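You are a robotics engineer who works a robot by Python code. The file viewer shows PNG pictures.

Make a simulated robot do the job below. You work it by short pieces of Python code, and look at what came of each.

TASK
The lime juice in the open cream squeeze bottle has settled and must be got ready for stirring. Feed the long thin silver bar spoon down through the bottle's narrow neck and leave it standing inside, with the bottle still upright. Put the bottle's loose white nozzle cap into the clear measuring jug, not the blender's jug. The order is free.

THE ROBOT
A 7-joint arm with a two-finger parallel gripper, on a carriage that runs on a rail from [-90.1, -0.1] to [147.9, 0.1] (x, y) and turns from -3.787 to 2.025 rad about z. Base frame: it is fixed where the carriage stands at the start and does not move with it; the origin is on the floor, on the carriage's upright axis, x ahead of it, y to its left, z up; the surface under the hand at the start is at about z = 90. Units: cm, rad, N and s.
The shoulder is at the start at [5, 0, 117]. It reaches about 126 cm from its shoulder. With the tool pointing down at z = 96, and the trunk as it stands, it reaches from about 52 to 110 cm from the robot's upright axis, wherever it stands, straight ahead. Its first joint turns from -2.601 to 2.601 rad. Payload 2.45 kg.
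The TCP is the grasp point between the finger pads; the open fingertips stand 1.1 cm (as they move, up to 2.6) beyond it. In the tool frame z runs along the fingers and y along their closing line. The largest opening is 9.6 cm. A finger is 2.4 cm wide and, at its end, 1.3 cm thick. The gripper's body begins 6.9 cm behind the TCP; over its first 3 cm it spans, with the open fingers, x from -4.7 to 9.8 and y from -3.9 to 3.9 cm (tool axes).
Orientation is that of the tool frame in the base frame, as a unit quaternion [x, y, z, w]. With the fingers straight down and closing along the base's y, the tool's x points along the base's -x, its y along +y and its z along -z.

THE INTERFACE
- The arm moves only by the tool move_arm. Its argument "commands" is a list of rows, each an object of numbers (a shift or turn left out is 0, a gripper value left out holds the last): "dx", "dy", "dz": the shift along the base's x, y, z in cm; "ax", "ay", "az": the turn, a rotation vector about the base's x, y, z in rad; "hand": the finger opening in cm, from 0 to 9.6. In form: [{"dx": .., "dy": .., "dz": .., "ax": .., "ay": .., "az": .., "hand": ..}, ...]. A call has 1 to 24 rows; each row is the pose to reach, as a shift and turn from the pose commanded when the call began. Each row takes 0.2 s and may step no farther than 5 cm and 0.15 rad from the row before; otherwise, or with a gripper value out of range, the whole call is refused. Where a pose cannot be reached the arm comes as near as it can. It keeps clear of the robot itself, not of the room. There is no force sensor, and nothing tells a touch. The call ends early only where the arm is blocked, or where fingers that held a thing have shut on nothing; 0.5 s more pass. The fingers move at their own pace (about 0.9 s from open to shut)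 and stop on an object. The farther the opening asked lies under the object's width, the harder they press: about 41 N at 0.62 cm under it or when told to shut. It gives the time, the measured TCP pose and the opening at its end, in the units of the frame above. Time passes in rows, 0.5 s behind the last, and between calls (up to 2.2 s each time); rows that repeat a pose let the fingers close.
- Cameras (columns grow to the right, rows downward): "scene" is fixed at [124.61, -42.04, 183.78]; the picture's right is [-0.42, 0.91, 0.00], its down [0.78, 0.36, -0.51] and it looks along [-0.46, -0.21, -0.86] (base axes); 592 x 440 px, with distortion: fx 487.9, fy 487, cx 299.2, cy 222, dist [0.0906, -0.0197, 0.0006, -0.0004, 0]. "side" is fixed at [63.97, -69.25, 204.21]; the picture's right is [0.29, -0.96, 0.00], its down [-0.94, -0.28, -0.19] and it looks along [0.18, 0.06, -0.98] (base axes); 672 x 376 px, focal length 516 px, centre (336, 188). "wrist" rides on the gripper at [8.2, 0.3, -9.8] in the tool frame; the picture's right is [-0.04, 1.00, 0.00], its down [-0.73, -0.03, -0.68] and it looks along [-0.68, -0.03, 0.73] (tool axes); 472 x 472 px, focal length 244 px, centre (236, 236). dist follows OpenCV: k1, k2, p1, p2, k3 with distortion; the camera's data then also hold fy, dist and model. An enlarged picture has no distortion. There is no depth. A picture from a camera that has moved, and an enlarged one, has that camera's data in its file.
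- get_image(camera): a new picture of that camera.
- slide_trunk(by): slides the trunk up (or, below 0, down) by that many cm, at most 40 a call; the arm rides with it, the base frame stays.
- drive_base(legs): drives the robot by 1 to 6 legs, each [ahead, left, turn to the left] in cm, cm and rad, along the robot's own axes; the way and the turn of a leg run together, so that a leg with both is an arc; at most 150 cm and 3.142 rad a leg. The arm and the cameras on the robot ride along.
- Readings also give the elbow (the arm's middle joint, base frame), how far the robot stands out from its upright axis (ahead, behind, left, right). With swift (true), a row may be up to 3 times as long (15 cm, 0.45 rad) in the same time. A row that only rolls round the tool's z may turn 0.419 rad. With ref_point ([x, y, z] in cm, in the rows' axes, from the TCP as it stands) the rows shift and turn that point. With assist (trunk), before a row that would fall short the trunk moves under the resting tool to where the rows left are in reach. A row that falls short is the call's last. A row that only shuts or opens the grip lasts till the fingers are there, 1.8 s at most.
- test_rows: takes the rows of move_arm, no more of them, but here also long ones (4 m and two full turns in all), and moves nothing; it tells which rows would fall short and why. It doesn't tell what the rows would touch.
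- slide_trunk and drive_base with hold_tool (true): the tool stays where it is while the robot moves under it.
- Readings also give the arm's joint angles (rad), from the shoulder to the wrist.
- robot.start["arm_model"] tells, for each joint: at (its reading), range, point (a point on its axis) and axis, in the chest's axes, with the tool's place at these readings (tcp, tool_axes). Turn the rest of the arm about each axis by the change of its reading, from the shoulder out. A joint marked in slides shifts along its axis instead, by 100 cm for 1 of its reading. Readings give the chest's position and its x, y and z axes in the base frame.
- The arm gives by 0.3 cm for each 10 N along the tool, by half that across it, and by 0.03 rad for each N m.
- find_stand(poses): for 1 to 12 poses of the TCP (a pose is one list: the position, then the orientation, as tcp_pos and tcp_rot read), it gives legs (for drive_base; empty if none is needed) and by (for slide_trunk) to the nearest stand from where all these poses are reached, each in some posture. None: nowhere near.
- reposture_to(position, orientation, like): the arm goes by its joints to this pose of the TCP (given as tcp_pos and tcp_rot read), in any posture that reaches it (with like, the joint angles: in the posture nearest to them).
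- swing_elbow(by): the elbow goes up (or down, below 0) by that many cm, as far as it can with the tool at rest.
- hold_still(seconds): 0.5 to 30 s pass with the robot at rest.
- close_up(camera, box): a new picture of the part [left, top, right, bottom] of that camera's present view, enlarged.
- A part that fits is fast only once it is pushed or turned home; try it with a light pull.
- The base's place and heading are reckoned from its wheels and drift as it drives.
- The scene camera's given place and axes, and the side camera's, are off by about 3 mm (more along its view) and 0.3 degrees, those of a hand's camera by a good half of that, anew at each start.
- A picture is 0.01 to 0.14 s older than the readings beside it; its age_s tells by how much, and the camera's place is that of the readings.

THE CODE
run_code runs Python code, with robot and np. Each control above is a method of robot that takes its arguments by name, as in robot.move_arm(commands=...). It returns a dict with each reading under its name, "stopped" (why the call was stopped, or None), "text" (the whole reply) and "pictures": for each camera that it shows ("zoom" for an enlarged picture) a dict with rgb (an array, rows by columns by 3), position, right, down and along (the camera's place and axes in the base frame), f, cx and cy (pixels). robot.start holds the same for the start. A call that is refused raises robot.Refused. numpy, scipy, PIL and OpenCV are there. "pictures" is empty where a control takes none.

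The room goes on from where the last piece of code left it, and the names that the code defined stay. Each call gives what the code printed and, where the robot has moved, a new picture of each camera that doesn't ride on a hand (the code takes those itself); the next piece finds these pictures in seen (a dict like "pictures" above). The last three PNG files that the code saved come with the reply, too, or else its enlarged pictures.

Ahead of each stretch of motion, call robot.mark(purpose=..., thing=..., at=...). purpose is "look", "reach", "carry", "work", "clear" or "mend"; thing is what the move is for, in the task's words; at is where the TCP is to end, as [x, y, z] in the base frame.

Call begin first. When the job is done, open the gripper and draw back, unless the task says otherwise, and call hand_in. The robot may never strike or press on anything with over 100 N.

Request:
begin()

```text
The code runs in /workdir/runs/start0.
time: 0.0
tcp_pos: [37.62, -41.61, 100.09]
tcp_rot: [0.001, 1.0, 0.0, -0.001]
width: 9.62
joint angles: [0.908, 1.658, 0.035, 0.035, 0.0, -1.658, -0.908]
elbow: [31.62, -33.75, 120.61]
trunk travel left (down, up): [-67.5, 3.5]
robot x, y, heading: [-0.17, 0.2, 0.002]
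stands out: [169.0, 111.1, 29.0, 48.6]
chest position: [0.09, -0.08, 117.0]
chest axes: [[1.0, 0.0, 0.0], [0.0, 1.0, 0.0], [0.0, 0.0, 1.0]]
at 0 s; pictures: scene, side
```

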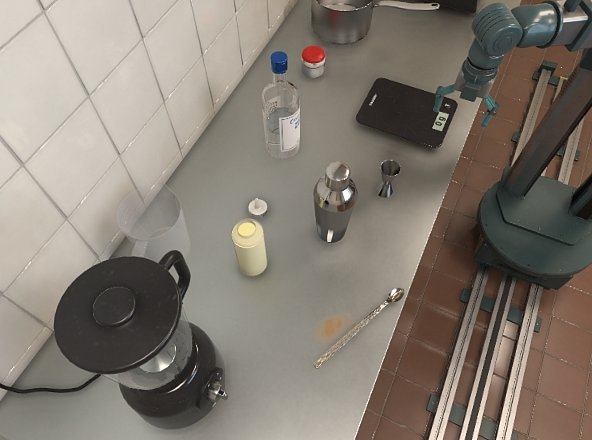

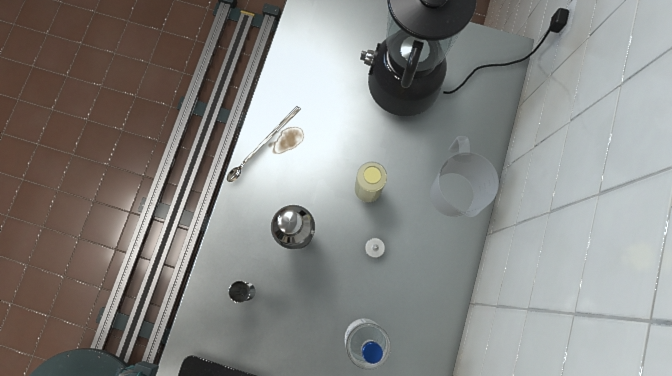

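```python
import json
from PIL import Image
s=robot.start
for k,v in s.items():
    if k not in('pictures','text'): print(k,v)
for c,p in s['pictures'].items():
    print(c,{k:v for k,v in p.items() if k!='rgb'})
def save(p,name): Image.fromarray(np.asarray(p['rgb']).astype(np.uint8)).save(name)
def zoom(cam,box,name):
    r=robot.close_up(camera=cam,box=box); p=r['pictures']['zoom']; save(p,name); return p
z1=zoom('side',[215,95,315,195],'a.png')
z2=zoom('scene',[305,275,415,385],'b.png')
w0=robot.get_image(camera='wrist')['pictures']['wrist']; save(w0,'c.png')
print({k:v for k,v in z1.items() if k!='rgb'}, z1['rgb'].shape)
print({k:v for k,v in z2.items() if k!='rgb'}, z2['rgb'].shape)
print({k:v for k,v in w0.items() if k!='rgb'})
```

```text
stopped None
time 0.0
tcp_pos [37.62, -41.61, 100.09]
tcp_rot [0.001, 1.0, 0.0, -0.001]
width 9.62
joint angles [0.908, 1.658, 0.035, 0.035, 0.0, -1.658, -0.908]
elbow [31.62, -33.75, 120.61]
trunk travel left (down, up) [-67.5, 3.5]
robot x, y, heading [-0.17, 0.2, 0.002]
stands out [169.0, 111.1, 29.0, 48.6]
chest position [0.09, -0.08, 117.0]
chest axes [[1.0, 0.0, 0.0], [0.0, 1.0, 0.0], [0.0, 0.0, 1.0]]
arm_model {'at': [0.90722, 1.65824, 0.03508, 0.03526, 0.0, -1.65824, -0.90705], 'range': [[-2.56563, 2.56563], [0.66323, 2.40855], [0.0, 0.29671], [0.0, 0.29671], [-2.86234, 2.86234], [-2.00713, 2.00713], [-3.00197, 3.00197]], 'point': [[5.0, 0.0, -13.0], [5.0, 0.0, 0.0], [28.02, -29.44, 3.28], [31.41, -33.77, 3.76], [31.41, -33.77, 3.76], [37.54, -41.62, 4.63], [37.54, -41.62, -1.87]], 'axis': [[0.0, 0.0, -1.0], [-0.7878, -0.616, 0.0], [0.6136, -0.7848, 0.0873], [0.6136, -0.7848, 0.0873], [0.6136, -0.7848, 0.0873], [-0.7878, -0.616, 0.0001], [0.0, -0.0001, -1.0]], 'slides': [False, False, True, True, False, False, False], 'tcp':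 [37.54, -41.62, -17.03], 'tool_axes': [[-1.0, 0.0001, 0.0], [0.0001, 1.0, -0.0001], [0.0, -0.0001, -1.0]]}
scene {'position': array([124.61, -42.04, 183.78]), 'right': array([-0.4206,  0.9072,  0.    ]), 'down': array([ 0.7803,  0.3618, -0.5102]), 'along': array([-0.4628, -0.2146, -0.8601]), 'f': 487.9, 'cx': 299.2, 'cy': 222.0, 'fy': 487.0, 'dist': array([ 0.0906, -0.0197,  0.0006, -0.0004,  0.    ]), 'model': 'radial', 'age_s': 0.086}
wrist {'position': array([ 29.31, -41.34, 109.93]), 'right': array([3.980e-02, 9.992e-01, 2.000e-04]), 'down': array([ 0.7345, -0.0293,  0.678 ]), 'along': array([ 0.6774, -0.0268, -0.7351]), 'f': 244.0, 'cx': 236.0, 'cy': 236.0, 'age_s': 0.018}
side {'position': array([ 63.97, -69.25, 204.21]), 'right': array([ 0.2876, -0.9578,  0.    ]), 'down': array([-0.9401, -0.2823, -0.1913]), 'along': array([ 0.1832,  0.055 , -0.9815]), 'f': 516.5, 'cx': 336.0, 'cy': 188.0, 'age_s': 0.079}
{'position': array([ 63.97, -69.25, 204.21]), 'right': array([ 0.2876, -0.9578,  0.    ]), 'down': array([-0.9401, -0.2823, -0.1913]), 'along': array([ 0.1832,  0.055 , -0.9815]), 'f': 1942.1, 'cx': 603.0, 'cy': 349.7, 'age_s': 0.079} (376, 672, 3)
{'position': array([124.61, -42.04, 183.78]), 'right': array([-0.4206,  0.9072,  0.    ]), 'down': array([ 0.7803,  0.3618, -0.5102]), 'along': array([-0.4628, -0.2146, -0.8601]), 'f': 1991.2, 'cx': 49.3, 'cy': -215.6, 'age_s': 0.086} (444, 592, 3)
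{'position': array([ 29.31, -41.34, 109.93]), 'right': array([3.980e-02, 9.992e-01, 2.000e-04]), 'down': array([ 0.7345, -0.0293,  0.678 ]), 'along': array([ 0.6774, -0.0268, -0.7351]), 'f': 244.0, 'cx': 236.0, 'cy': 236.0, 'age_s': 0.018}
at 0 s; pictures: a.png, b.png, c.png
```

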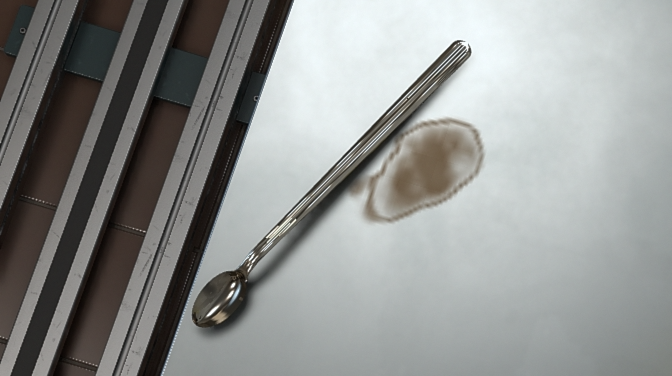

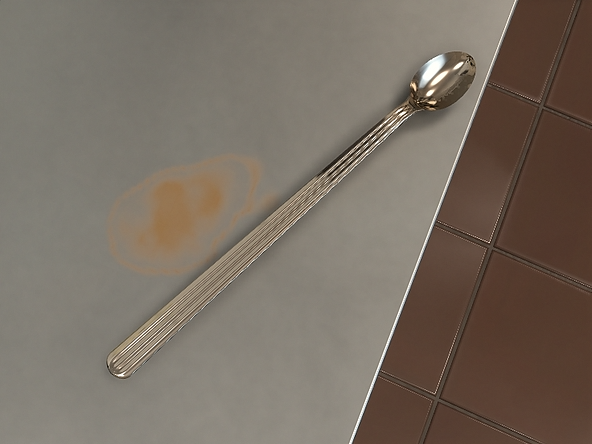

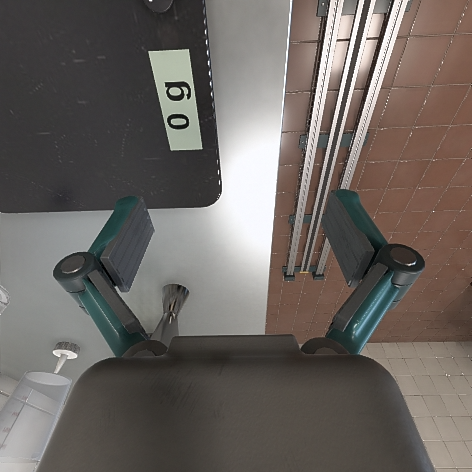

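```python
z3=zoom('side',[340,150,410,270],'a.png')
z4=zoom('scene',[205,190,295,285],'b.png')
z5=zoom('scene',[100,175,220,295],'c.png')
for z in (z3,z4,z5): print(z['f'],z['cx'],z['cy'],z['rgb'].shape)
```

```text
1618.4 213.8 119.1 (376, 672, 3)
2278.6 525.0 149.7 (444, 592, 3)
1808.3 805.7 174.0 (444, 592, 3)
at 0 s; pictures: a.png, b.png, c.png
```

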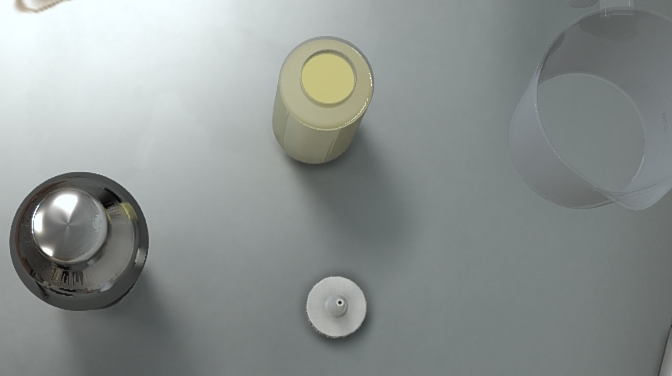

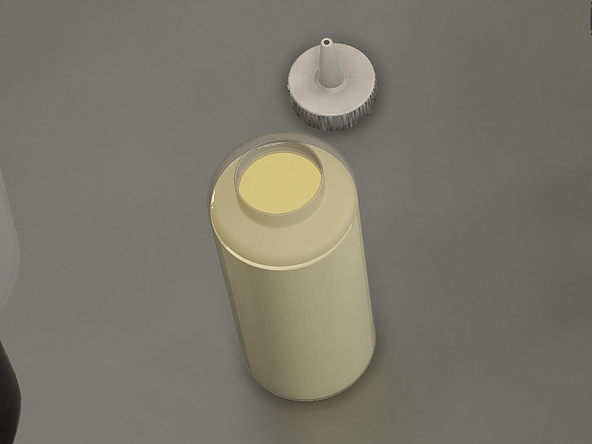

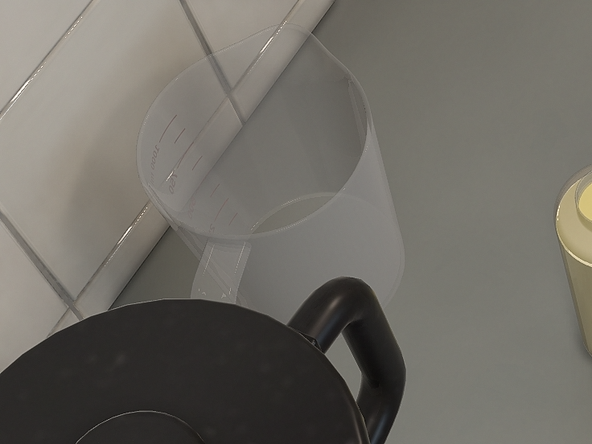

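```python
import cv2
from scipy.spatial.transform import Rotation as R
def ray(p,u,v):
    x=(u-p['cx'])/p['f']; y=(v-p['cy'])/p.get('fy',p['f'])
    if 'dist' in p:
        K=np.array([[p['f'],0,p['cx']],[0,p['fy'],p['cy']],[0,0,1]])
        x,y=cv2.undistortPoints(np.array([[[u,v]]],float),K,np.array(p['dist']))[0,0]
    d=np.array(p['along'])+x*np.array(p['right'])+y*np.array(p['down'])
    return np.array(p['position'],float),d/np.linalg.norm(d)
def onz(p,u,v,z):
    o,d=ray(p,u,v); return o+d*(z-o[2])/d[2]
def tri(*obs):
    A=np.zeros((3,3));b=np.zeros(3);rs=[]
    for p,u,v in obs:
        o,d=ray(p,u,v);M=np.eye(3)-np.outer(d,d);A+=M;b+=M@o;rs.append((o,M))
    X=np.linalg.solve(A,b)
    return X,[round(float(np.linalg.norm(M@(X-o))),2) for o,M in rs]
def proj(p,X):
    X=np.atleast_2d(X)-np.array(p['position'])
    x=X@np.array(p['right']);y=X@np.array(p['down']);z=X@np.array(p['along'])
    x=x/z;y=y/z
    if 'dist' in p:
        k1,k2,p1,p2,k3=p['dist'];r2=x*x+y*y;g=1+k1*r2+k2*r2**2+k3*r2**3
        x,y=x*g+2*p1*x*y+p2*(r2+2*x*x),y*g+p1*(r2+2*y*y)+2*p2*x*y
    return np.c_[p['cx']+p['f']*x,p['cy']+p.get('fy',p['f'])*y]
np.set_printoptions(precision=2,suppress=True)
print('handle end',tri((z1,466,42),(z2,112,374)))
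print('bowl tip',tri((z1,196,324),(z2,473,54)))
print('neck',tri((z1,244,272),(z2,411,105)))
print('nozzle',tri((z3,340,302),(z4,326.5,41.5)))
print('cap top',tri((z3,336.5,306),(z4,331.5,79)))
print('mouth',tri((z3,328.5,77),(z4,279,176)))
print('spout',tri((z3,640,209),(z5,297,25)))
z6=zoom('side',[415,125,515,230],'a.png')
z7=zoom('side',[355,155,390,210],'b.png')
z8=zoom('scene',[225,210,275,260],'c.png')
for z in (z6,z7,z8): print(z['f'],z['cx'],z['cy'],z['rgb'].shape)
```

```text
handle end (array([101.67, -49.23,  89.43]), [0.19, 0.19])
bowl tip (array([ 79.72, -39.2 ,  90.49]), [0.09, 0.09])
neck (array([ 83.6 , -41.03,  90.54]), [0.19, 0.19])
nozzle (array([ 74.95, -75.1 ,  94.33]), [0.22, 0.22])
cap top (array([ 74.94, -75.11,  91.03]), [0.22, 0.22])
mouth (array([ 87.28, -69.99, 104.78]), [0.2, 0.2])
spout (array([ 84.81, -90.71, 104.12]), [0.02, 0.02])
1849.7 -125.9 225.6 (376, 672, 3)
3531.2 86.5 225.6 (376, 672, 3)
4324.9 731.1 106.6 (444, 592, 3)
at 0 s; pictures: a.png, b.png, c.png
```

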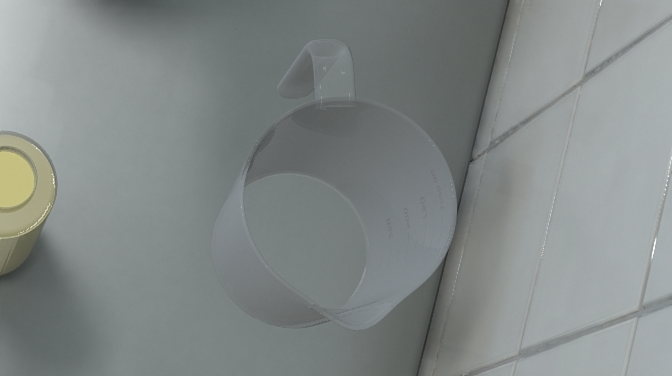

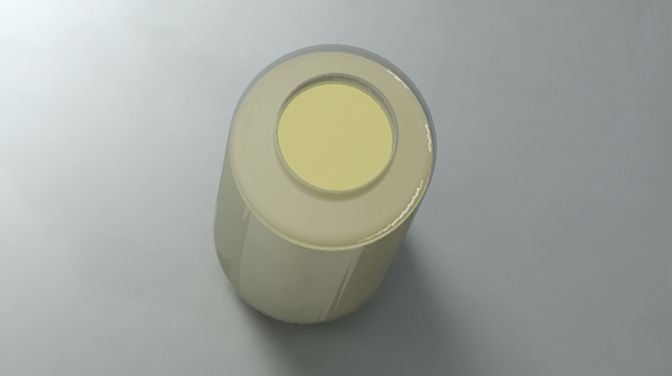

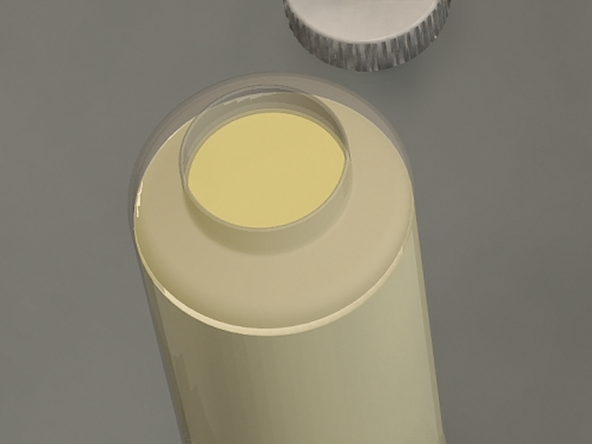

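```python
g1=zoom('scene',[410,0,592,140],'a.png')
g2=zoom('scene',[250,40,420,250],'b.png')
g3=zoom('side',[150,190,420,376],'c.png')
for z in (g1,g2,g3): print(z['f'],z['cx'],z['cy'],z['rgb'].shape)
```

```text
1568.2 -335.6 700.5 (444, 592, 3)
1040.2 220.2 384.2 (444, 592, 3)
1044.2 439.1 -4.0 (376, 672, 3)
at 0 s; pictures: a.png, b.png, c.png
```

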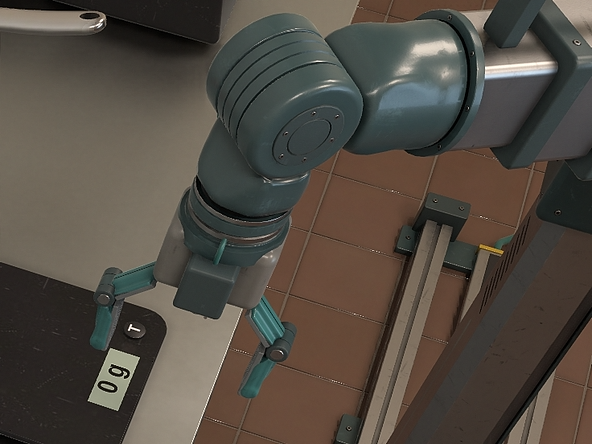

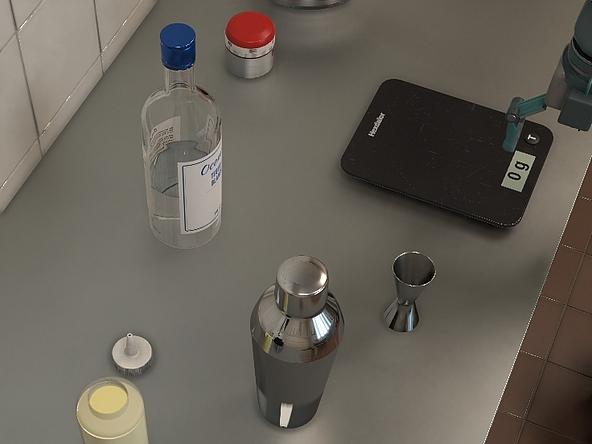

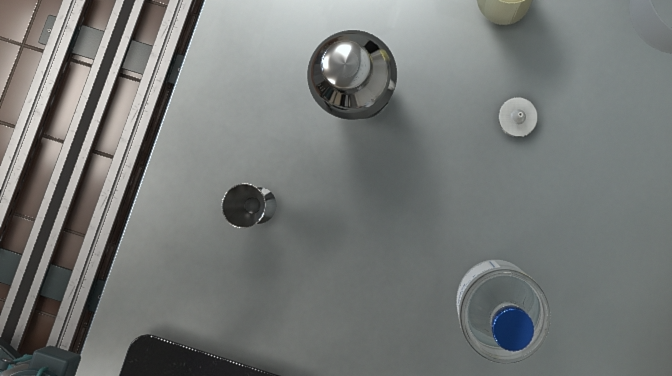

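```python
S0=robot.start['pictures']['scene'];D0=robot.start['pictures']['side']
print('shaker top',tri((g2,302,274),(g3,345,64)))
print('gin top',tri((g2,177,35),(g3,513,330)))
print('jigger top',tri((g2,413,268),(g3,243,205)))
print('nozzle with wrist',tri((z3,340,302),(z4,326.5,41.5),(w0,56,373)), proj(w0,[74.95,-75.1,94.33]),proj(w0,[74.94,-75.11,91.03]))
from scipy.optimize import least_squares
def fitcircle(obs,x0):
    def f(x):
        out=[]
        for p,pts in obs:
            for u,v in pts:
                q=onz(p,u,v,x[2]); out.append(np.hypot(*(q[:2]-x[:2]))-x[3])
        return out
    r=least_squares(f,x0); return r.x,np.array(r.fun)
print('jug rim',fitcircle([(z6,[(243,200),(262,135),(300,106),(380,104),(430,140),(457,210),(440,262),(262,262),(300,298)]),(z5,[(138,155),(160,92),(368,120),(355,170),(310,215),(250,237),(190,230),(150,195)])],[90,-91,104,5.5]))
print('jug bottom side', [onz(z6,u,v,89.8) for u,v in [(211,250),(290,174),(368,250),(290,328)]])
print('mouth',fitcircle([(z7,[(274,133),(398,133),(336,73),(336,194)]),(z8,[(179,165),(350,150),(262,85),(262,231)])],[87,-70,105,1.7]))
print('edge',[onz(z1,u,v,89.7) for u,v in [(294,0),(164,375)]],[onz(z2,u,v,89.7) for u,v in [(516,0),(351,443)]])
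print('wall',[onz(z6,u,v,89.7) for u,v in [(508,0),(417,375)]])
print('blender base',onz(D0,405,80,92), 'lid',[onz(S0,114,306,z) for z in(125,130,135)])
b1=zoom('side',[340,0,500,125],'a.png')
b2=zoom('scene',[40,235,240,440],'b.png')
wz=zoom('wrist',[0,320,120,440],'c.png')
for z in (b1,b2,wz): print(z['f'],z['cx'],z['cy'],z['rgb'].shape)
```

```text
shaker top (array([ 72.97, -58.03, 111.96]), [0.21, 0.21])
gin top (array([ 55.94, -78.08, 116.98]), [0.22, 0.22])
jigger top (array([ 57.96, -51.02,  98.69]), [0.24, 0.24])
nozzle with wrist (array([ 75.02, -75.04,  94.59]), [0.24, 0.23, 0.07]) [[ 56.08 370.91]] [[ 65.55 351.79]]
jug rim (array([ 91.56, -88.6 , 104.19,   5.97]), array([ 0.11,  0.2 ,  0.09, -0.15, -0.33, -0.25, -0.26,  0.22,  0.29,
        0.2 ,  0.24, -0.37, -0.32, -0.17,  0.08,  0.23,  0.18]))
jug bottom side [array([ 89.92, -83.57,  89.8 ]), array([ 96.09, -87.12,  89.8 ]), array([ 92.76, -93.02,  89.8 ]), array([ 86.55, -89.55,  89.8 ])]
mouth (array([ 87.28, -69.97, 104.78,   1.8 ]), array([ 0.19, -0.21, -0.03,  0.04,  0.21, -0.2 ,  0.02, -0.01]))
edge [array([101.06, -38.03,  89.7 ]), array([ 76.3 , -38.08,  89.7 ])] [array([ 75.59, -38.22,  89.7 ]), array([100.06, -38.15,  89.7 ])]
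wall [array([111.35, -97.79,  89.7 ]), array([ 85.99, -97.84,  89.7 ])]
blender base [113.81 -70.91  92.  ] lid [array([113.86, -72.61, 125.  ]), array([114.78, -70.01, 130.  ]), array([115.69, -67.41, 135.  ])]
1553.7 83.3 565.5 (376, 672, 3)
1074.0 638.6 -28.0 (444, 592, 3)
959.8 928.3 -330.4 (472, 472, 3)
at 0 s; pictures: a.png, b.png, c.png
```

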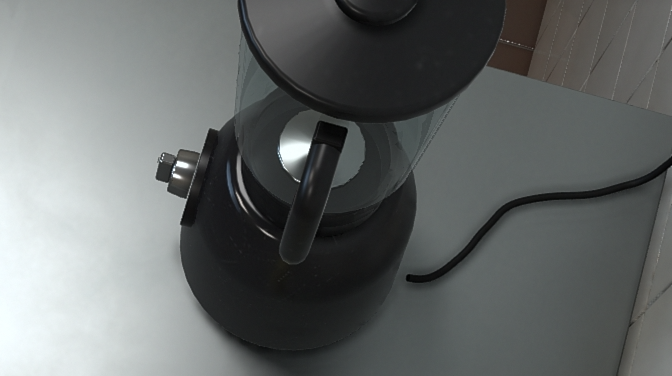

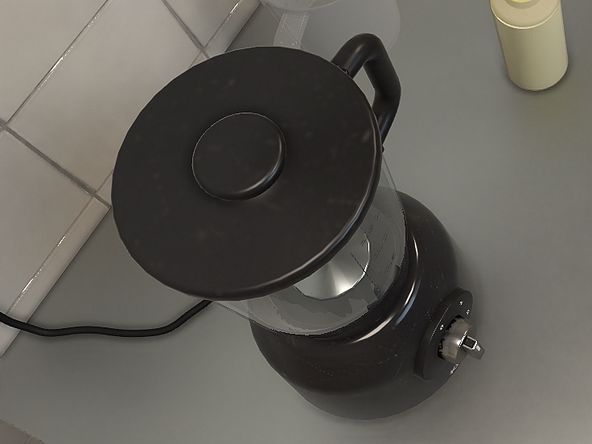

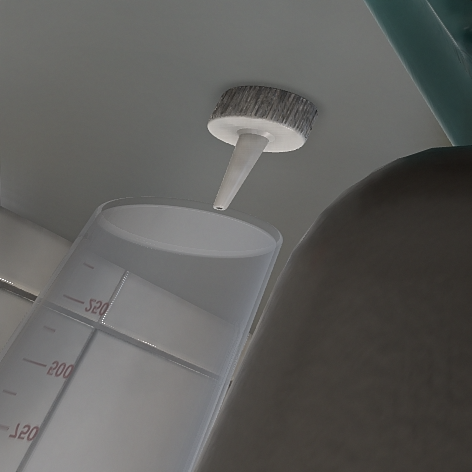

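```python
print('tip',tri((z3,340,302),(z4,326.5,41.5),(wz,219,207)))
def onvert(p,u,v,xy):
    o,d=ray(p,u,v); t=np.dot(np.array(xy)-o[:2],d[:2])/np.dot(d[:2],d[:2]); return o+t*d
for n,(u,v) in dict(tip=(219,207),nb=(255,136),top=(256,134),bot=(268,106)).items(): print(n,onvert(wz,u,v,[75.0,-75.05]))
dist=np.linalg.norm(np.array([75,-75,91])-wz['position']); print(dist)
print('cap dia',np.linalg.norm(onz(z3,306,306,91.3)-onz(z3,367.5,306,91.3)))
print('nozzle dia', np.linalg.norm(onvert(wz,240,134,[75,-75.05])-onvert(wz,268,141,[75,-75.05])),np.linalg.norm(onvert(wz,213,205,[75,-75.05])-onvert(wz,226,209,[75,-75.05])))
print('jug floor',onvert(wz,188,230,[91.5,-88.5]))
print('blender handle',tri((b1,293,250),(b2,368,42)), tri((b1,331,135),(b2,343,68)))
print(robot.start['text'])
def Rdown(yaw):  # tool x along angle yaw in the base
    x=np.array([np.cos(yaw),np.sin(yaw),0]);z=np.array([0,0,-1.]);return R.from_matrix(np.c_[x,np.cross(z,x),z])
q=Rdown(np.pi).as_quat()
print(robot.find_stand(poses=[[75,-75,95,*q],[91.5,-88.5,98,*q],[91.5,-88.5,113,*q]]))
```

```text
tip (array([ 75.  , -75.06,  94.54]), [0.24, 0.22, 0.05])
tip [ 75.   -75.05  94.59]
nb [ 75.01 -75.03  91.5 ]
top [ 75.01 -75.03  91.41]
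bot [ 74.97 -75.1   90.12]
59.824047004528204
cap dia 4.275480497171947
nozzle dia 1.2325592422341745 0.5614004270643593
jug floor [ 91.53 -88.46  90.3 ]
blender handle (array([101.96, -71.62, 118.81]), [0.98, 0.98]) (array([106.29, -70.81, 123.76]), [0.15, 0.15])
time: 0.0
tcp_pos: [37.62, -41.61, 100.09]
tcp_rot: [0.001, 1.0, 0.0, -0.001]
width: 9.62
joint angles: [0.908, 1.658, 0.035, 0.035, 0.0, -1.658, -0.908]
elbow: [31.62, -33.75, 120.61]
trunk travel left (down, up): [-67.5, 3.5]
robot x, y, heading: [-0.17, 0.2, 0.002]
stands out: [169.0, 111.1, 29.0, 48.6]
chest position: [0.09, -0.08, 117.0]
chest axes: [[1.0, 0.0, 0.0], [0.0, 1.0, 0.0], [0.0, 0.0, 1.0]]
{'stopped': None, 'text': 'legs: [[74.91, 0.07, 0.0]]\nby: 0.0', 'legs': [[74.91, 0.07, 0.0]], 'by': 0.0, 'pictures': {}}
at 0 s; pictures: scene, side
```

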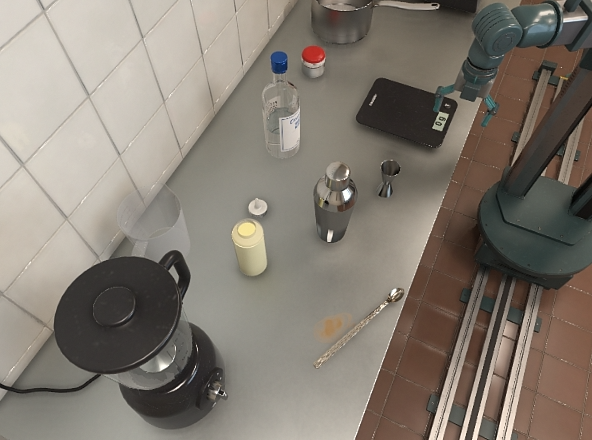

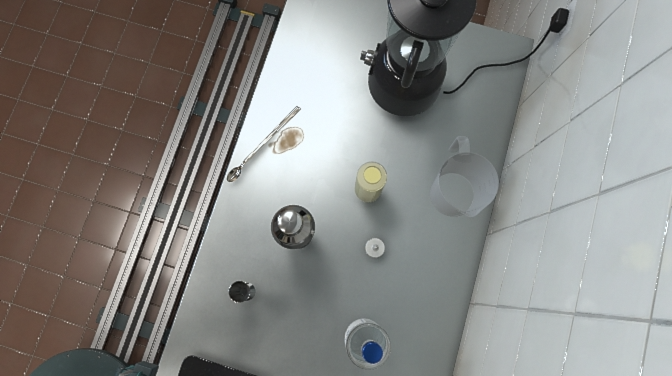

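```python
from scipy.interpolate import CubicSpline, PchipInterpolator
from scipy.spatial.transform import Slerp, RotationSpline
cur={'p':np.array(s['tcp_pos']),'R':R.from_quat(s['tcp_rot']),'w':9.6}
last=s
def sync(r):
    global last
    last=r; cur['p']=np.array(r['tcp_pos']); cur['R']=R.from_quat(r['tcp_rot'])
def show(r):
    print({k:r[k] for k in ('stopped','time','tcp_pos','tcp_rot','width','joint angles','robot x, y, heading','chest position') if k in r})
def plan(pts,Rs=None,hand=None,step=4.0,astep=0.12,n=None,hand_span=(0,0.7),ease=True):
    P=np.array([cur['p']]+[np.array(p,float) for p in pts])
    if Rs is None: Rs=[cur['R']]*len(pts)
    RR=R.concatenate([cur['R']]+list(Rs))
    d=np.maximum(np.linalg.norm(np.diff(P,axis=0),axis=1)/step,[(RR[i+1]*RR[i].inv()).magnitude()/astep for i in range(len(pts))])+1e-6
    t=np.r_[0,np.cumsum(d)]
    f=PchipInterpolator(t,P); sl=Slerp(t,RR)
    if n is None: n=int(np.ceil(t[-1]))+(2 if ease else 0)
    w=np.ones(n)
    if ease and n>=4: w[0]=.45;w[-1]=.3;w[-2]=.7;w[1]=min(w[1],.85)
    u=np.clip(np.cumsum(w)/w.sum()*t[-1],0,t[-1])
    rows=[];poses=[]
    for ui in u:
        p=f(ui);Rr=sl(ui);dp=p-cur['p'];a=(Rr*cur['R'].inv()).as_rotvec()
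        row=dict(dx=dp[0],dy=dp[1],dz=dp[2],ax=a[0],ay=a[1],az=a[2])
        if hand is not None:
            k=np.clip((ui/t[-1]-hand_span[0])/(hand_span[1]-hand_span[0]+1e-9),0,1); row['hand']=cur['w']+(hand-cur['w'])*k
        rows.append({k:round(float(v),4) for k,v in row.items()});poses.append((p,Rr))
    return rows,poses
def run(rows,poses=None):
    r=robot.move_arm(commands=rows); show(r)
    global last
    last=r
    if r['stopped'] is None and poses is not None and np.linalg.norm(poses[-1][0]-np.array(r['tcp_pos']))<0.6:
        cur['p'],cur['R']=np.array(poses[-1][0]),poses[-1][1]
    elif poses is not None: sync(r); print('RESYNC',r['text'])
    for row in rows:
        if 'hand' in row: cur['w']=row['hand']
    return r
def wrist(name=None):
    p=robot.get_image(camera='wrist')['pictures']['wrist']
    if name: save(p,name)
    return p
dg=np.radians
rows,poses=plan([[52,-56,108],[66,-69,107.5],[75,-75.05,99.5]],[Rdown(dg(156)),Rdown(dg(140)),Rdown(dg(140))],hand=3.5,hand_span=(0,0.45))
print(len(rows)); 
for p,_ in poses: print(p)
print(robot.test_rows(commands=rows)['text'])
```

```text
16
[ 38.69 -42.72 101.06]
[ 40.73 -44.83 102.81]
[ 43.19 -47.32 104.67]
[ 45.69 -49.83 106.22]
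[ 48.25 -52.35 107.34]
[ 50.85 -54.89 107.94]
[ 53.52 -57.47 107.99]
[ 56.3  -60.2  107.95]
[ 59.14 -62.97 107.87]
[ 61.99 -65.62 107.75]
[ 64.77 -68.02 107.59]
[ 67.43 -70.08 107.14]
[ 70.01 -71.93 105.37]
[ 72.53 -73.6  102.64]
[ 74.27 -74.64 100.45]
[ 75.   -75.05  99.5 ]
every row is in reach
at 0 s; pictures: scene, side
```

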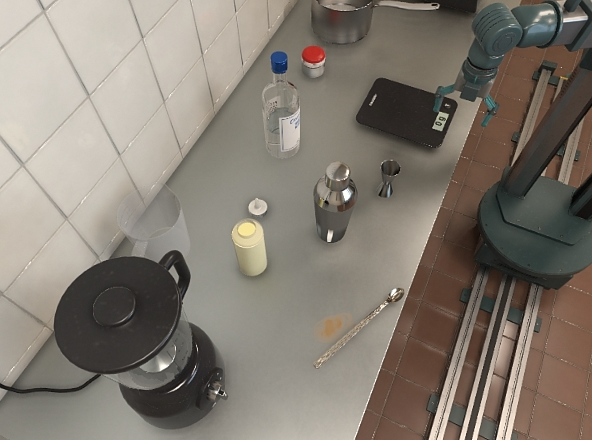

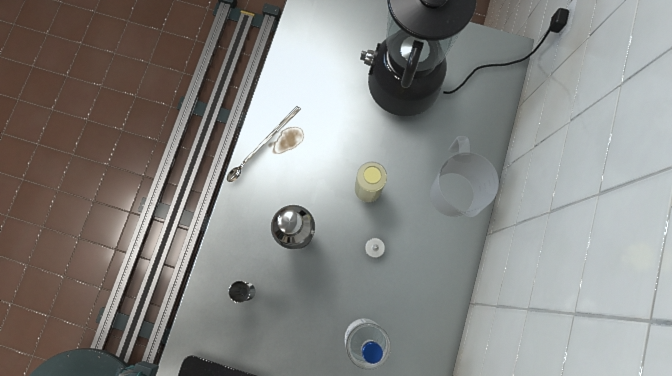

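```python
robot.mark(purpose='reach',thing='white nozzle cap',at=[75,-75.05,95])
r=run(rows,poses)
w1=wrist('a.png')
c1=zoom('scene',[205,120,325,240],'b.png')
w1z=zoom('wrist',[156,100,316,260],'c.png')
for z in (w1,c1,w1z): print({k:v for k,v in z.items() if k!='rgb'})
print(proj(w1z,[[75,-75.05,94.6],[75,-75.05,91.4]]))
```

```text
{'stopped': None, 'time': 3.7, 'tcp_pos': [74.75, -75.1, 99.32], 'tcp_rot': [0.338, 0.941, -0.001, -0.001], 'width': 3.49, 'joint angles': [0.822, 1.609, 0.283, 0.283, -0.002, -1.613, -0.129], 'robot x, y, heading': [-0.17, 0.2, 0.002], 'chest position': [0.09, -0.08, 117.0]}
{'position': array([ 68.57, -69.61, 109.22]), 'right': array([ 0.67,  0.74, -0.  ]), 'down': array([ 0.55, -0.49,  0.68]), 'along': array([ 0.5 , -0.45, -0.74]), 'f': 244.0, 'cx': 236.0, 'cy': 236.0, 'age_s': 0.028}
{'position': array([124.61, -42.04, 183.78]), 'right': array([-0.42,  0.91,  0.  ]), 'down': array([ 0.78,  0.36, -0.51]), 'along': array([-0.46, -0.21, -0.86]), 'f': 1808.3, 'cx': 422.1, 'cy': 377.1, 'age_s': 0.062}
{'position': array([ 68.57, -69.61, 109.22]), 'right': array([ 0.67,  0.74, -0.  ]), 'down': array([ 0.55, -0.49,  0.68]), 'along': array([ 0.5 , -0.45, -0.74]), 'f': 719.8, 'cx': 236.0, 'cy': 401.2, 'age_s': 0.028}
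[[248.1  239.43]
 [246.76 176.81]]
at 4 s; pictures: scene, side, a.png, b.png, c.png
```

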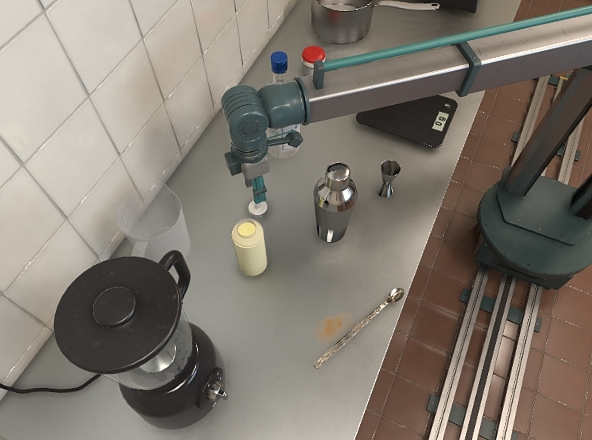

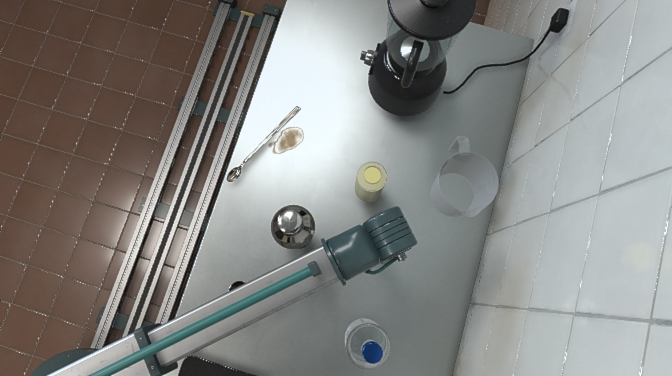

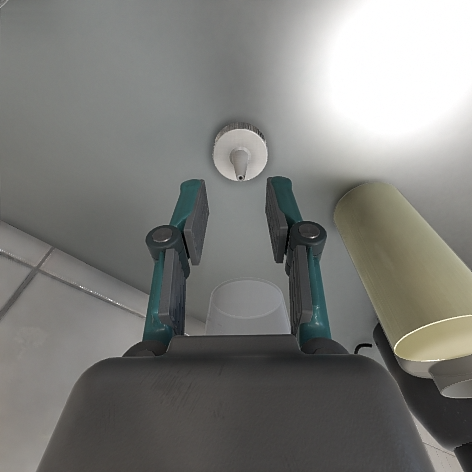

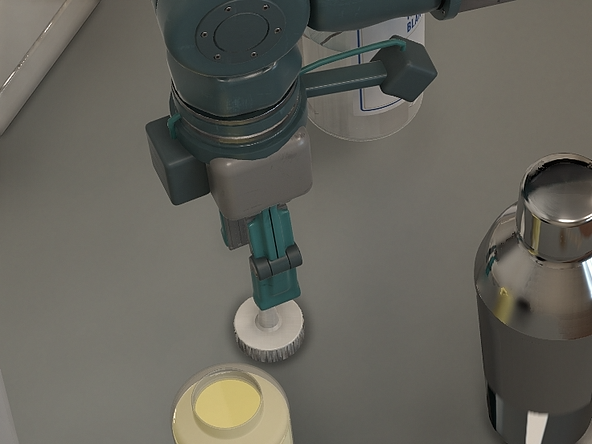

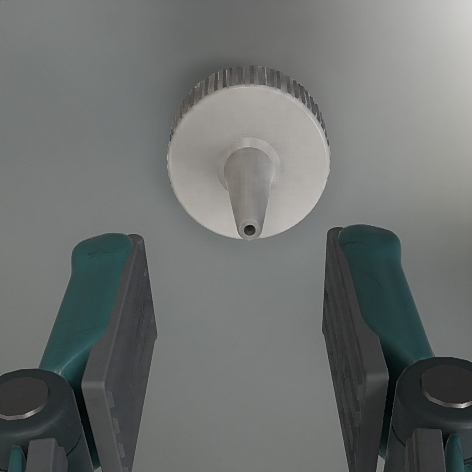

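```python
def totool(r,X): return R.from_quat(r['tcp_rot']).inv().apply(np.array(X)-np.array(r['tcp_pos']))
def fromtool(r,X): return R.from_quat(r['tcp_rot']).apply(np.array(X,float))+np.array(r['tcp_pos'])
def onplane(p,u,v,X0,nrm):
    o,d=ray(p,u,v); return o+d*np.dot(np.array(X0)-o,nrm)/np.dot(d,nrm)
r1=r
print('tip wrist only',tri((w1z,249.5,229.5),(wz,219,207)))
print('top wrist only',tri((w1z,248,160),(wz,256,134)))
print('tip all',tri((w1z,249.5,229.5),(wz,219,207),(z3,340,302),(z4,326.5,41.5)))
def pair(p,r,a,b,w):
    Rt=R.from_quat(r['tcp_rot']).inv(); o=totool(r,p['position'])
    da=Rt.apply(ray(p,*a)[1]);db=Rt.apply(ray(p,*b)[1]); da/=da[2];db/=db[2]
    t=w/(db[1]-da[1]); return o+t*da,o+t*db
print('near tip',pair(w1z,r1,(143,238),(328,231),3.49))
print('far tip',pair(w1z,r1,(157,336),(323,330),3.49))
print('near root',pair(w1z,r1,(104,386),(368,377),3.49))
print('cap dia',[np.linalg.norm(onz(w1z,166.5,162,z)-onz(w1z,330,158,z)) for z in (91.2,91.5)])
print('scene fingertip', proj(c1,fromtool(r1,[[1.2,3.0,2.5],[-1.2,3.0,2.5]])), 'seen (298,297),(257,308)')
print('cam', proj(c1,w1['position']))
print('jug floor',onz(w1,247,280,90.1),onz(w1,210,298,90.1),onz(w1,284,298,90.1))
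w1b=zoom('wrist',[312,165,472,425],'a.png')
w1c=zoom('wrist',[190,255,300,345],'b.png')
im=np.ascontiguousarray(w1b['rgb']).copy()
def circ(im,p,c,rad,col=(255,0,0),n=48):
    t=np.linspace(0,2*np.pi,n,endpoint=False);P=np.c_[c[0]+rad*np.cos(t),c[1]+rad*np.sin(t),np.full(n,c[2])]
    for u,v in proj(p,P):
        if abs(u)<5000 and abs(v)<5000: cv2.circle(im,(int(round(u)),int(round(v))),1,col,-1)
circ(im,w1b,[87.28,-69.97,105.1],1.8);circ(im,w1b,[87.28,-69.97,90.1],3.0);Image.fromarray(im).save('a.png')
im=np.ascontiguousarray(w1c['rgb']).copy();circ(im,w1c,[91.5,-88.5,90.1],4.9);Image.fromarray(im).save('b.png')
```

```text
tip wrist only (array([ 74.79, -74.86,  94.67]), [0.03, 0.03])
top wrist only (array([ 74.6 , -74.69,  91.58]), [0.03, 0.03])
tip all (array([ 74.96, -75.02,  94.5 ]), [0.14, 0.1, 0.18, 0.27])
near tip (array([ 1.4 , -1.76,  2.21]), array([1.39, 1.73, 2.21]))
far tip (array([-0.92, -1.77,  2.2 ]), array([-0.91,  1.72,  2.2 ]))
near root (array([ 2.03, -1.74, -2.72]), array([ 2.03,  1.75, -2.72]))
cap dia [np.float64(4.251099369261257), np.float64(4.180326349795208)]
scene fingertip [[306.45 296.62]
 [267.99 311.85]] seen (298,297),(257,308)
cam [[394.95  82.02]]
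jug floor [ 88.23 -85.45  90.1 ] [ 87.91 -91.91  90.1 ] [ 94.77 -84.25  90.1 ]
at 4 s; pictures: a.png, b.png
```

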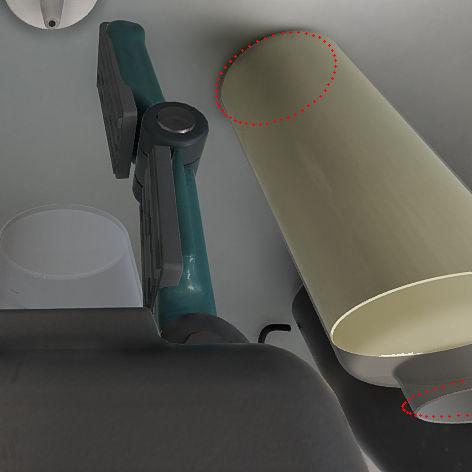

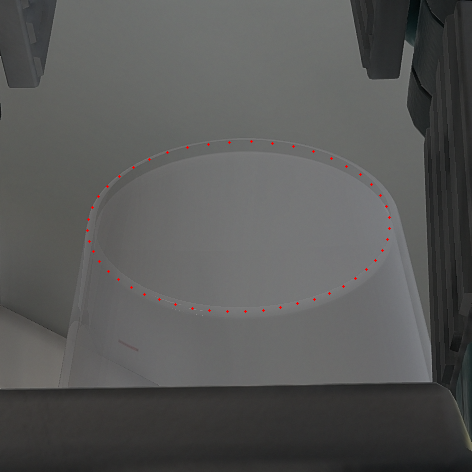

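```python
sync(r1)
robot.mark(purpose='reach',thing='white nozzle cap',at=[74.85,-74.92,95.4])
rows,poses=plan([[74.85,-74.92,95.4]],step=2.0)
rows.append({**rows[-1],'hand':0.0});poses.append(poses[-1])
r2=run(rows,poses)
w2=wrist('a.png')
w2z=zoom('wrist',[176,120,296,280],'b.png')
c2=zoom('scene',[225,160,295,230],'c.png')
```

```text
{'stopped': None, 'time': 5.8, 'tcp_pos': [74.95, -74.79, 95.46], 'tcp_rot': [0.343, 0.939, 0.0, -0.001], 'width': 0.88, 'joint angles': [0.819, 1.571, 0.283, 0.283, -0.002, -1.573, -0.119], 'robot x, y, heading': [-0.17, 0.2, 0.002], 'chest position': [0.09, -0.08, 117.0]}
at 6 s; pictures: scene, side, a.png, b.png, c.png
```

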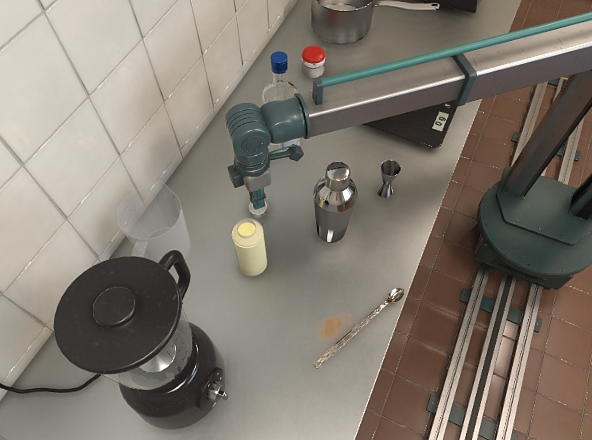

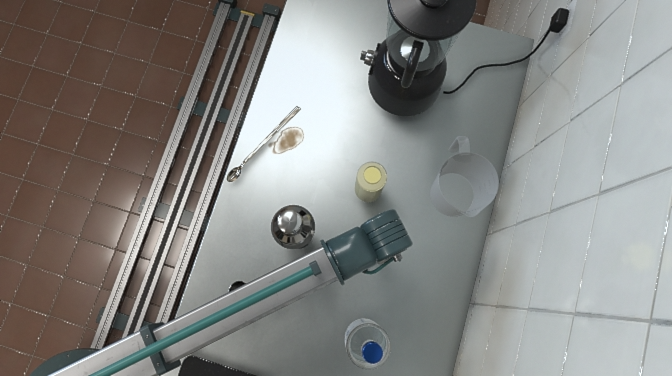

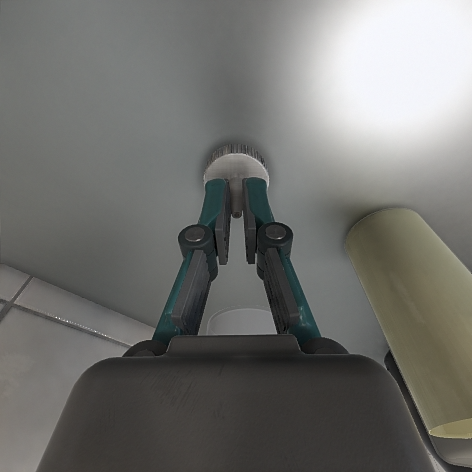

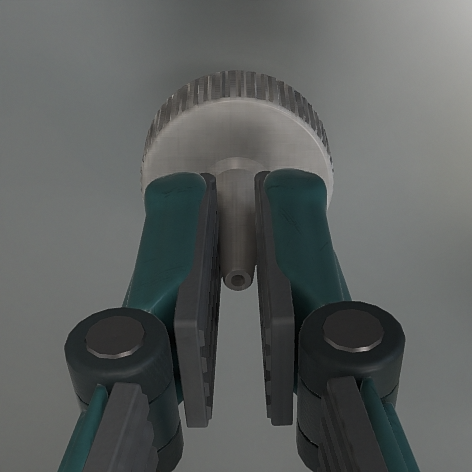

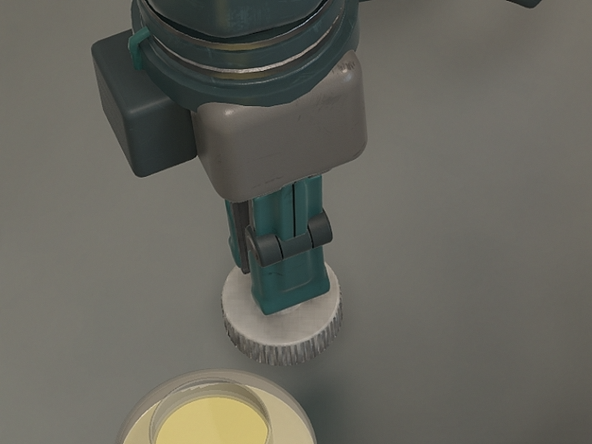

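```python
robot.mark(purpose='carry',thing='white nozzle cap',at=[91.5,-88.5,96.2])
rows,poses=plan([[74.9,-75.1,113]],step=4.5)
print(robot.test_rows(commands=rows)['text'])
r3=run(rows,poses)
if r3['stopped'] is None and r3['width']>0.5:
    r4=robot.drive_base(legs=[[65,0,0]],hold_tool=True); show(r4); print(r4['text']); sync(r4)
w3=wrist('a.png')
```

```text
every row is in reach
{'stopped': None, 'time': 7.5, 'tcp_pos': [74.97, -75.14, 112.89], 'tcp_rot': [0.343, 0.939, 0.0, -0.001], 'width': 0.88, 'joint angles': [0.82, 1.74, 0.291, 0.291, -0.002, -1.74, -0.12], 'robot x, y, heading': [-0.17, 0.2, 0.002], 'chest position': [0.09, -0.08, 117.0]}
{'stopped': None, 'time': 21.1, 'tcp_pos': [74.25, -75.29, 112.95], 'tcp_rot': [0.351, 0.936, -0.001, -0.001], 'width': 0.01, 'joint angles': [1.504, 1.799, 0.157, 0.157, -0.003, -1.799, -0.805], 'robot x, y, heading': [65.12, 0.06, -0.017], 'chest position': [65.47, 0.12, 116.94]}
time: 21.1
tcp_pos: [74.25, -75.29, 112.95]
tcp_rot: [0.351, 0.936, -0.001, -0.001]
width: 0.01
joint angles: [1.504, 1.799, 0.157, 0.157, -0.003, -1.799, -0.805]
elbow: [73.77, -65.57, 132.04]
trunk travel left (down, up): [-67.5, 3.5]
robot x, y, heading: [65.12, 0.06, -0.017]
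stands out: [103.7, 176.6, 29.0, 79.7]
chest position: [65.47, 0.12, 116.94]
chest axes: [[0.9999, -0.0161, 0.0001], [0.0161, 0.9999, -0.0002], [-0.0001, 0.0003, 1.0]]
at 21 s; pictures: scene, side, a.png
```

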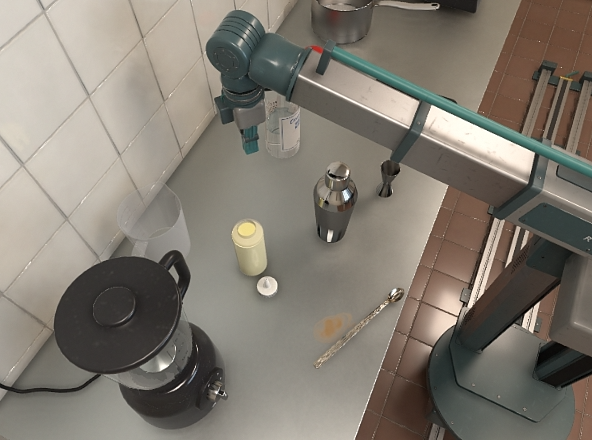

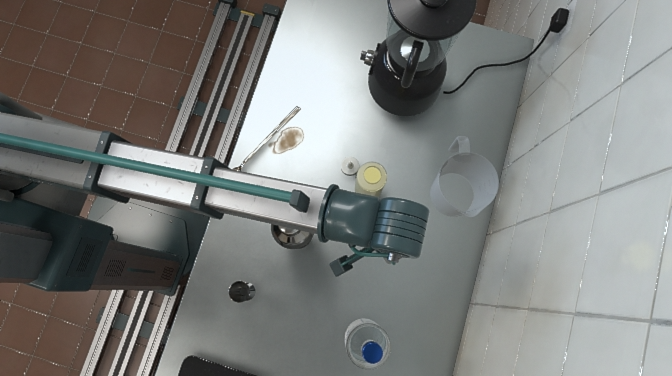

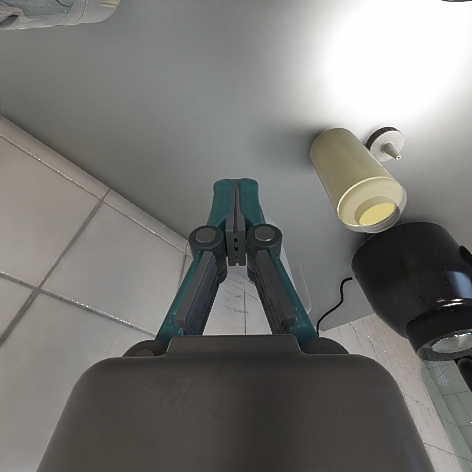

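```python
d1=zoom('side',[335,150,395,210],'a.png')
d2=zoom('scene',[215,212,305,302],'b.png')
d3=zoom('wrist',[295,115,425,245],'c.png')
for z in (d1,d2,d3): print({k:v for k,v in z.items() if k!='rgb'})
M0=tri((z7,336,133.5),(z8,264.5,158))[0];print(M0,proj(d1,M0),proj(d2,M0),proj(d3,M0))
print(proj(d1,onz(z7,336,133.5,105)),proj(d2,onz(z8,264.5,158,105)))
```

```text
{'position': array([ 63.97, -69.25, 204.21]), 'right': array([ 0.29, -0.96,  0.  ]), 'down': array([-0.94, -0.28, -0.19]), 'along': array([ 0.18,  0.06, -0.98]), 'f': 3236.9, 'cx': 154.3, 'cy': 238.1, 'age_s': 0.084}
{'position': array([124.61, -42.04, 183.78]), 'right': array([-0.42,  0.91,  0.  ]), 'down': array([ 0.78,  0.36, -0.51]), 'along': array([-0.46, -0.21, -0.86]), 'f': 2407.8, 'cx': 488.8, 'cy': 49.5, 'age_s': 0.091}
{'position': array([ 68.12, -69.64, 122.92]), 'right': array([ 0.68,  0.73, -0.  ]), 'down': array([ 0.54, -0.5 ,  0.68]), 'along': array([ 0.49, -0.47, -0.74]), 'f': 886.0, 'cx': -214.2, 'cy': 439.3, 'age_s': 0.023}
[ 87.29 -69.97 104.75] [[389.39 152.49]] [[234.34  78.41]] [[285.05 367.78]]
[[383.07 153.69]] [[228.98  78.25]]
at 21 s; pictures: a.png, b.png, c.png
```

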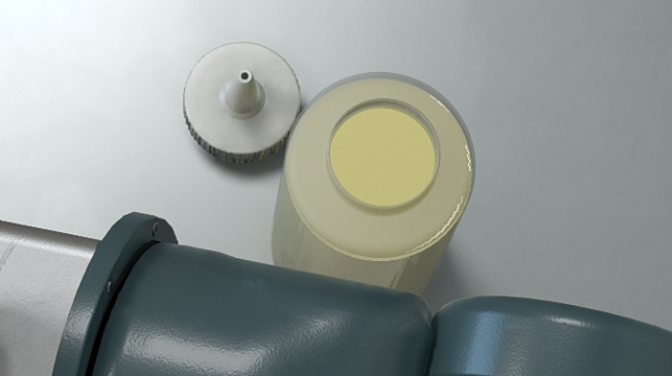

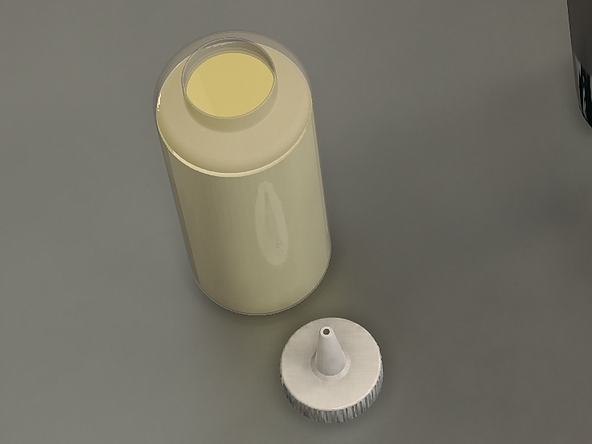

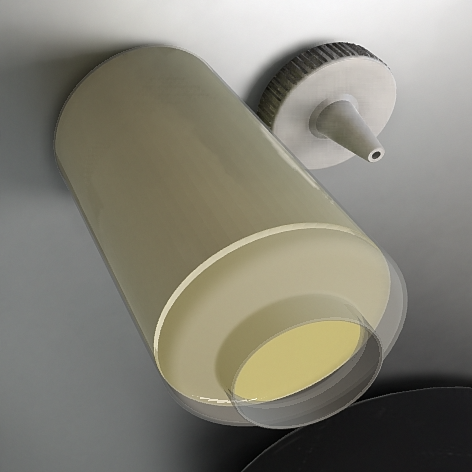

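```python
tip=tri((d1,245.5,75.5),(d2,326.5,332));top=tri((d1,242,98),(d2,331,364));M=tri((d1,384,154),(d2,229.5,78.5))
print(tip,top,M)
print('wrist tip',onz(d3,376,155,94.65),'top',onz(d3,334,113,91.5),'mouth',onz(d3,307.5,372,105.1))
print('earlier fixed tip',tri((z3,340,302),(z4,326.5,41.5))[0],' wrist',onz(w1z,249.5,229.5,94.65),onz(w1z,248,160,91.5), 'held tip',tri((w1z,249.5,229.5),(w2z,237,279)))
print('cap-bottle',top[0][:2]-M[0][:2],np.linalg.norm(top[0][:2]-M[0][:2]))
print('mouth dia by wrist',np.linalg.norm(onz(d3,233,398,105.1)-onz(d3,381,345,105.1)))
e1=zoom('scene',[205,75,295,165],'a.png')
e2=zoom('side',[320,190,440,290],'b.png')
e3=zoom('wrist',[176,150,296,290],'c.png')
print(proj(e1,fromtool(r4,[[1.2,1.3,2.6],[-1.2,1.3,2.6],[-1.2,-1.3,2.6]])), proj(e2,w3['position']))
print(proj(c2,fromtool(r2,[[1.2,1.74,2.6],[-1.2,1.74,2.6]])),'seen (329,294),(264,314)')
```

```text
(array([ 91.09, -64.63,  94.05]), [0.18, 0.18]) (array([ 91.07, -64.62,  90.75]), [0.2, 0.2]) (array([ 87.29, -69.98, 104.71]), [0.18, 0.18])
wrist tip [ 91.12 -64.28  94.65] top [ 91.01 -64.22  91.5 ] mouth [ 87.45 -69.6  105.1 ]
earlier fixed tip [ 74.95 -75.1   94.33]  wrist [ 74.81 -74.84  94.65] [ 74.64 -74.7   91.5 ] held tip (array([ 74.86, -74.75,  94.73]), [0.11, 0.11])
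cap-bottle [3.78 5.36] 6.561483259643875
mouth dia by wrist 3.5357608548377484
[[347.95 381.51]
 [289.62 401.67]
 [265.51 353.03]] [[208.39 276.11]]
[[342.95 298.64]
 [279.2  323.43]] seen (329,294),(264,314)
at 21 s; pictures: a.png, b.png, c.png
```

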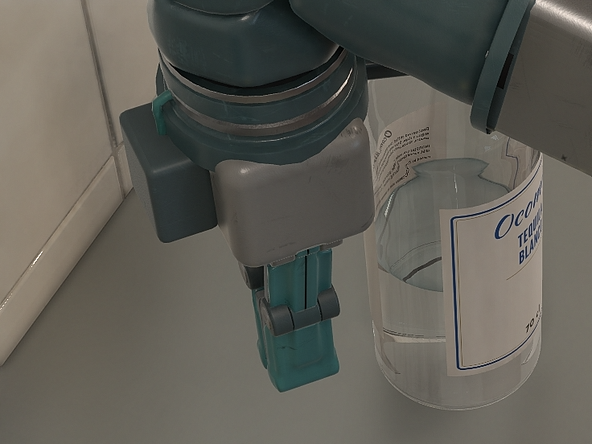

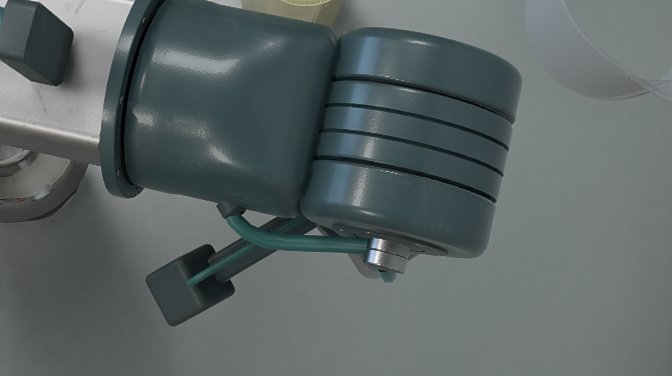

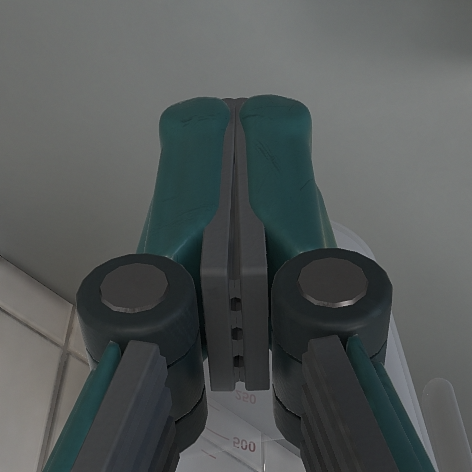

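```python
def Rlean(yaw,a):
    # top of the tool leans toward its +x by a
    R0=Rdown(yaw); return R0*R.from_rotvec([0,-a,0])
Rg=Rlean(dg(55),dg(16)); zt=Rg.apply([0,0,1]); print(zt,Rg.apply([1,0,0]))
C=np.array([91.1,-64.35,90.95]); G=C-zt*1.92; print(G)
rows,poses=plan([[86,-65.5,113],G-zt*15.5,G-zt*5.5],[Rlean(dg(92),dg(8)),Rg,Rg],hand=6.5,hand_span=(0.1,0.7),astep=0.135)
print(len(rows)); t=robot.test_rows(commands=rows)['text'];print(t)
for p,Rr in poses: print(p,Rr.apply([1,0,0]))
```

```text
[-0.16 -0.23 -0.96] [ 0.55  0.79 -0.28]
[ 91.4  -63.92  92.8 ]
16
every row is in reach
[ 75.13 -74.49 112.96] [-0.71  0.7  -0.01]
[ 76.77 -73.02 112.97] [-0.64  0.77 -0.03]
[ 78.65 -71.37 112.99] [-0.53  0.84 -0.05]
[ 80.49 -69.81 112.99] [-0.42  0.9  -0.07]
[ 82.27 -68.35 113.  ] [-0.31  0.95 -0.09]
[ 84.   -66.99 113.  ] [-0.18  0.98 -0.11]
[ 85.68 -65.73 113.  ] [-0.06  0.99 -0.14]
[ 87.46 -64.49 112.83] [ 0.06  0.98 -0.16]
[ 89.47 -63.17 112.21] [ 0.18  0.96 -0.19]
[ 91.4  -61.94 111.19] [ 0.3   0.93 -0.21]
[ 92.94 -60.98 109.86] [ 0.41  0.88 -0.24]
[ 93.78 -60.46 108.3 ] [ 0.52  0.81 -0.27]
[ 93.77 -60.58 106.18] [ 0.55  0.79 -0.28]
[ 93.29 -61.38 102.52] [ 0.55  0.79 -0.28]
[ 92.64 -62.25  99.44] [ 0.55  0.79 -0.28]
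[ 92.27 -62.67  98.08] [ 0.55  0.79 -0.28]
at 21 s; pictures: scene, side
```

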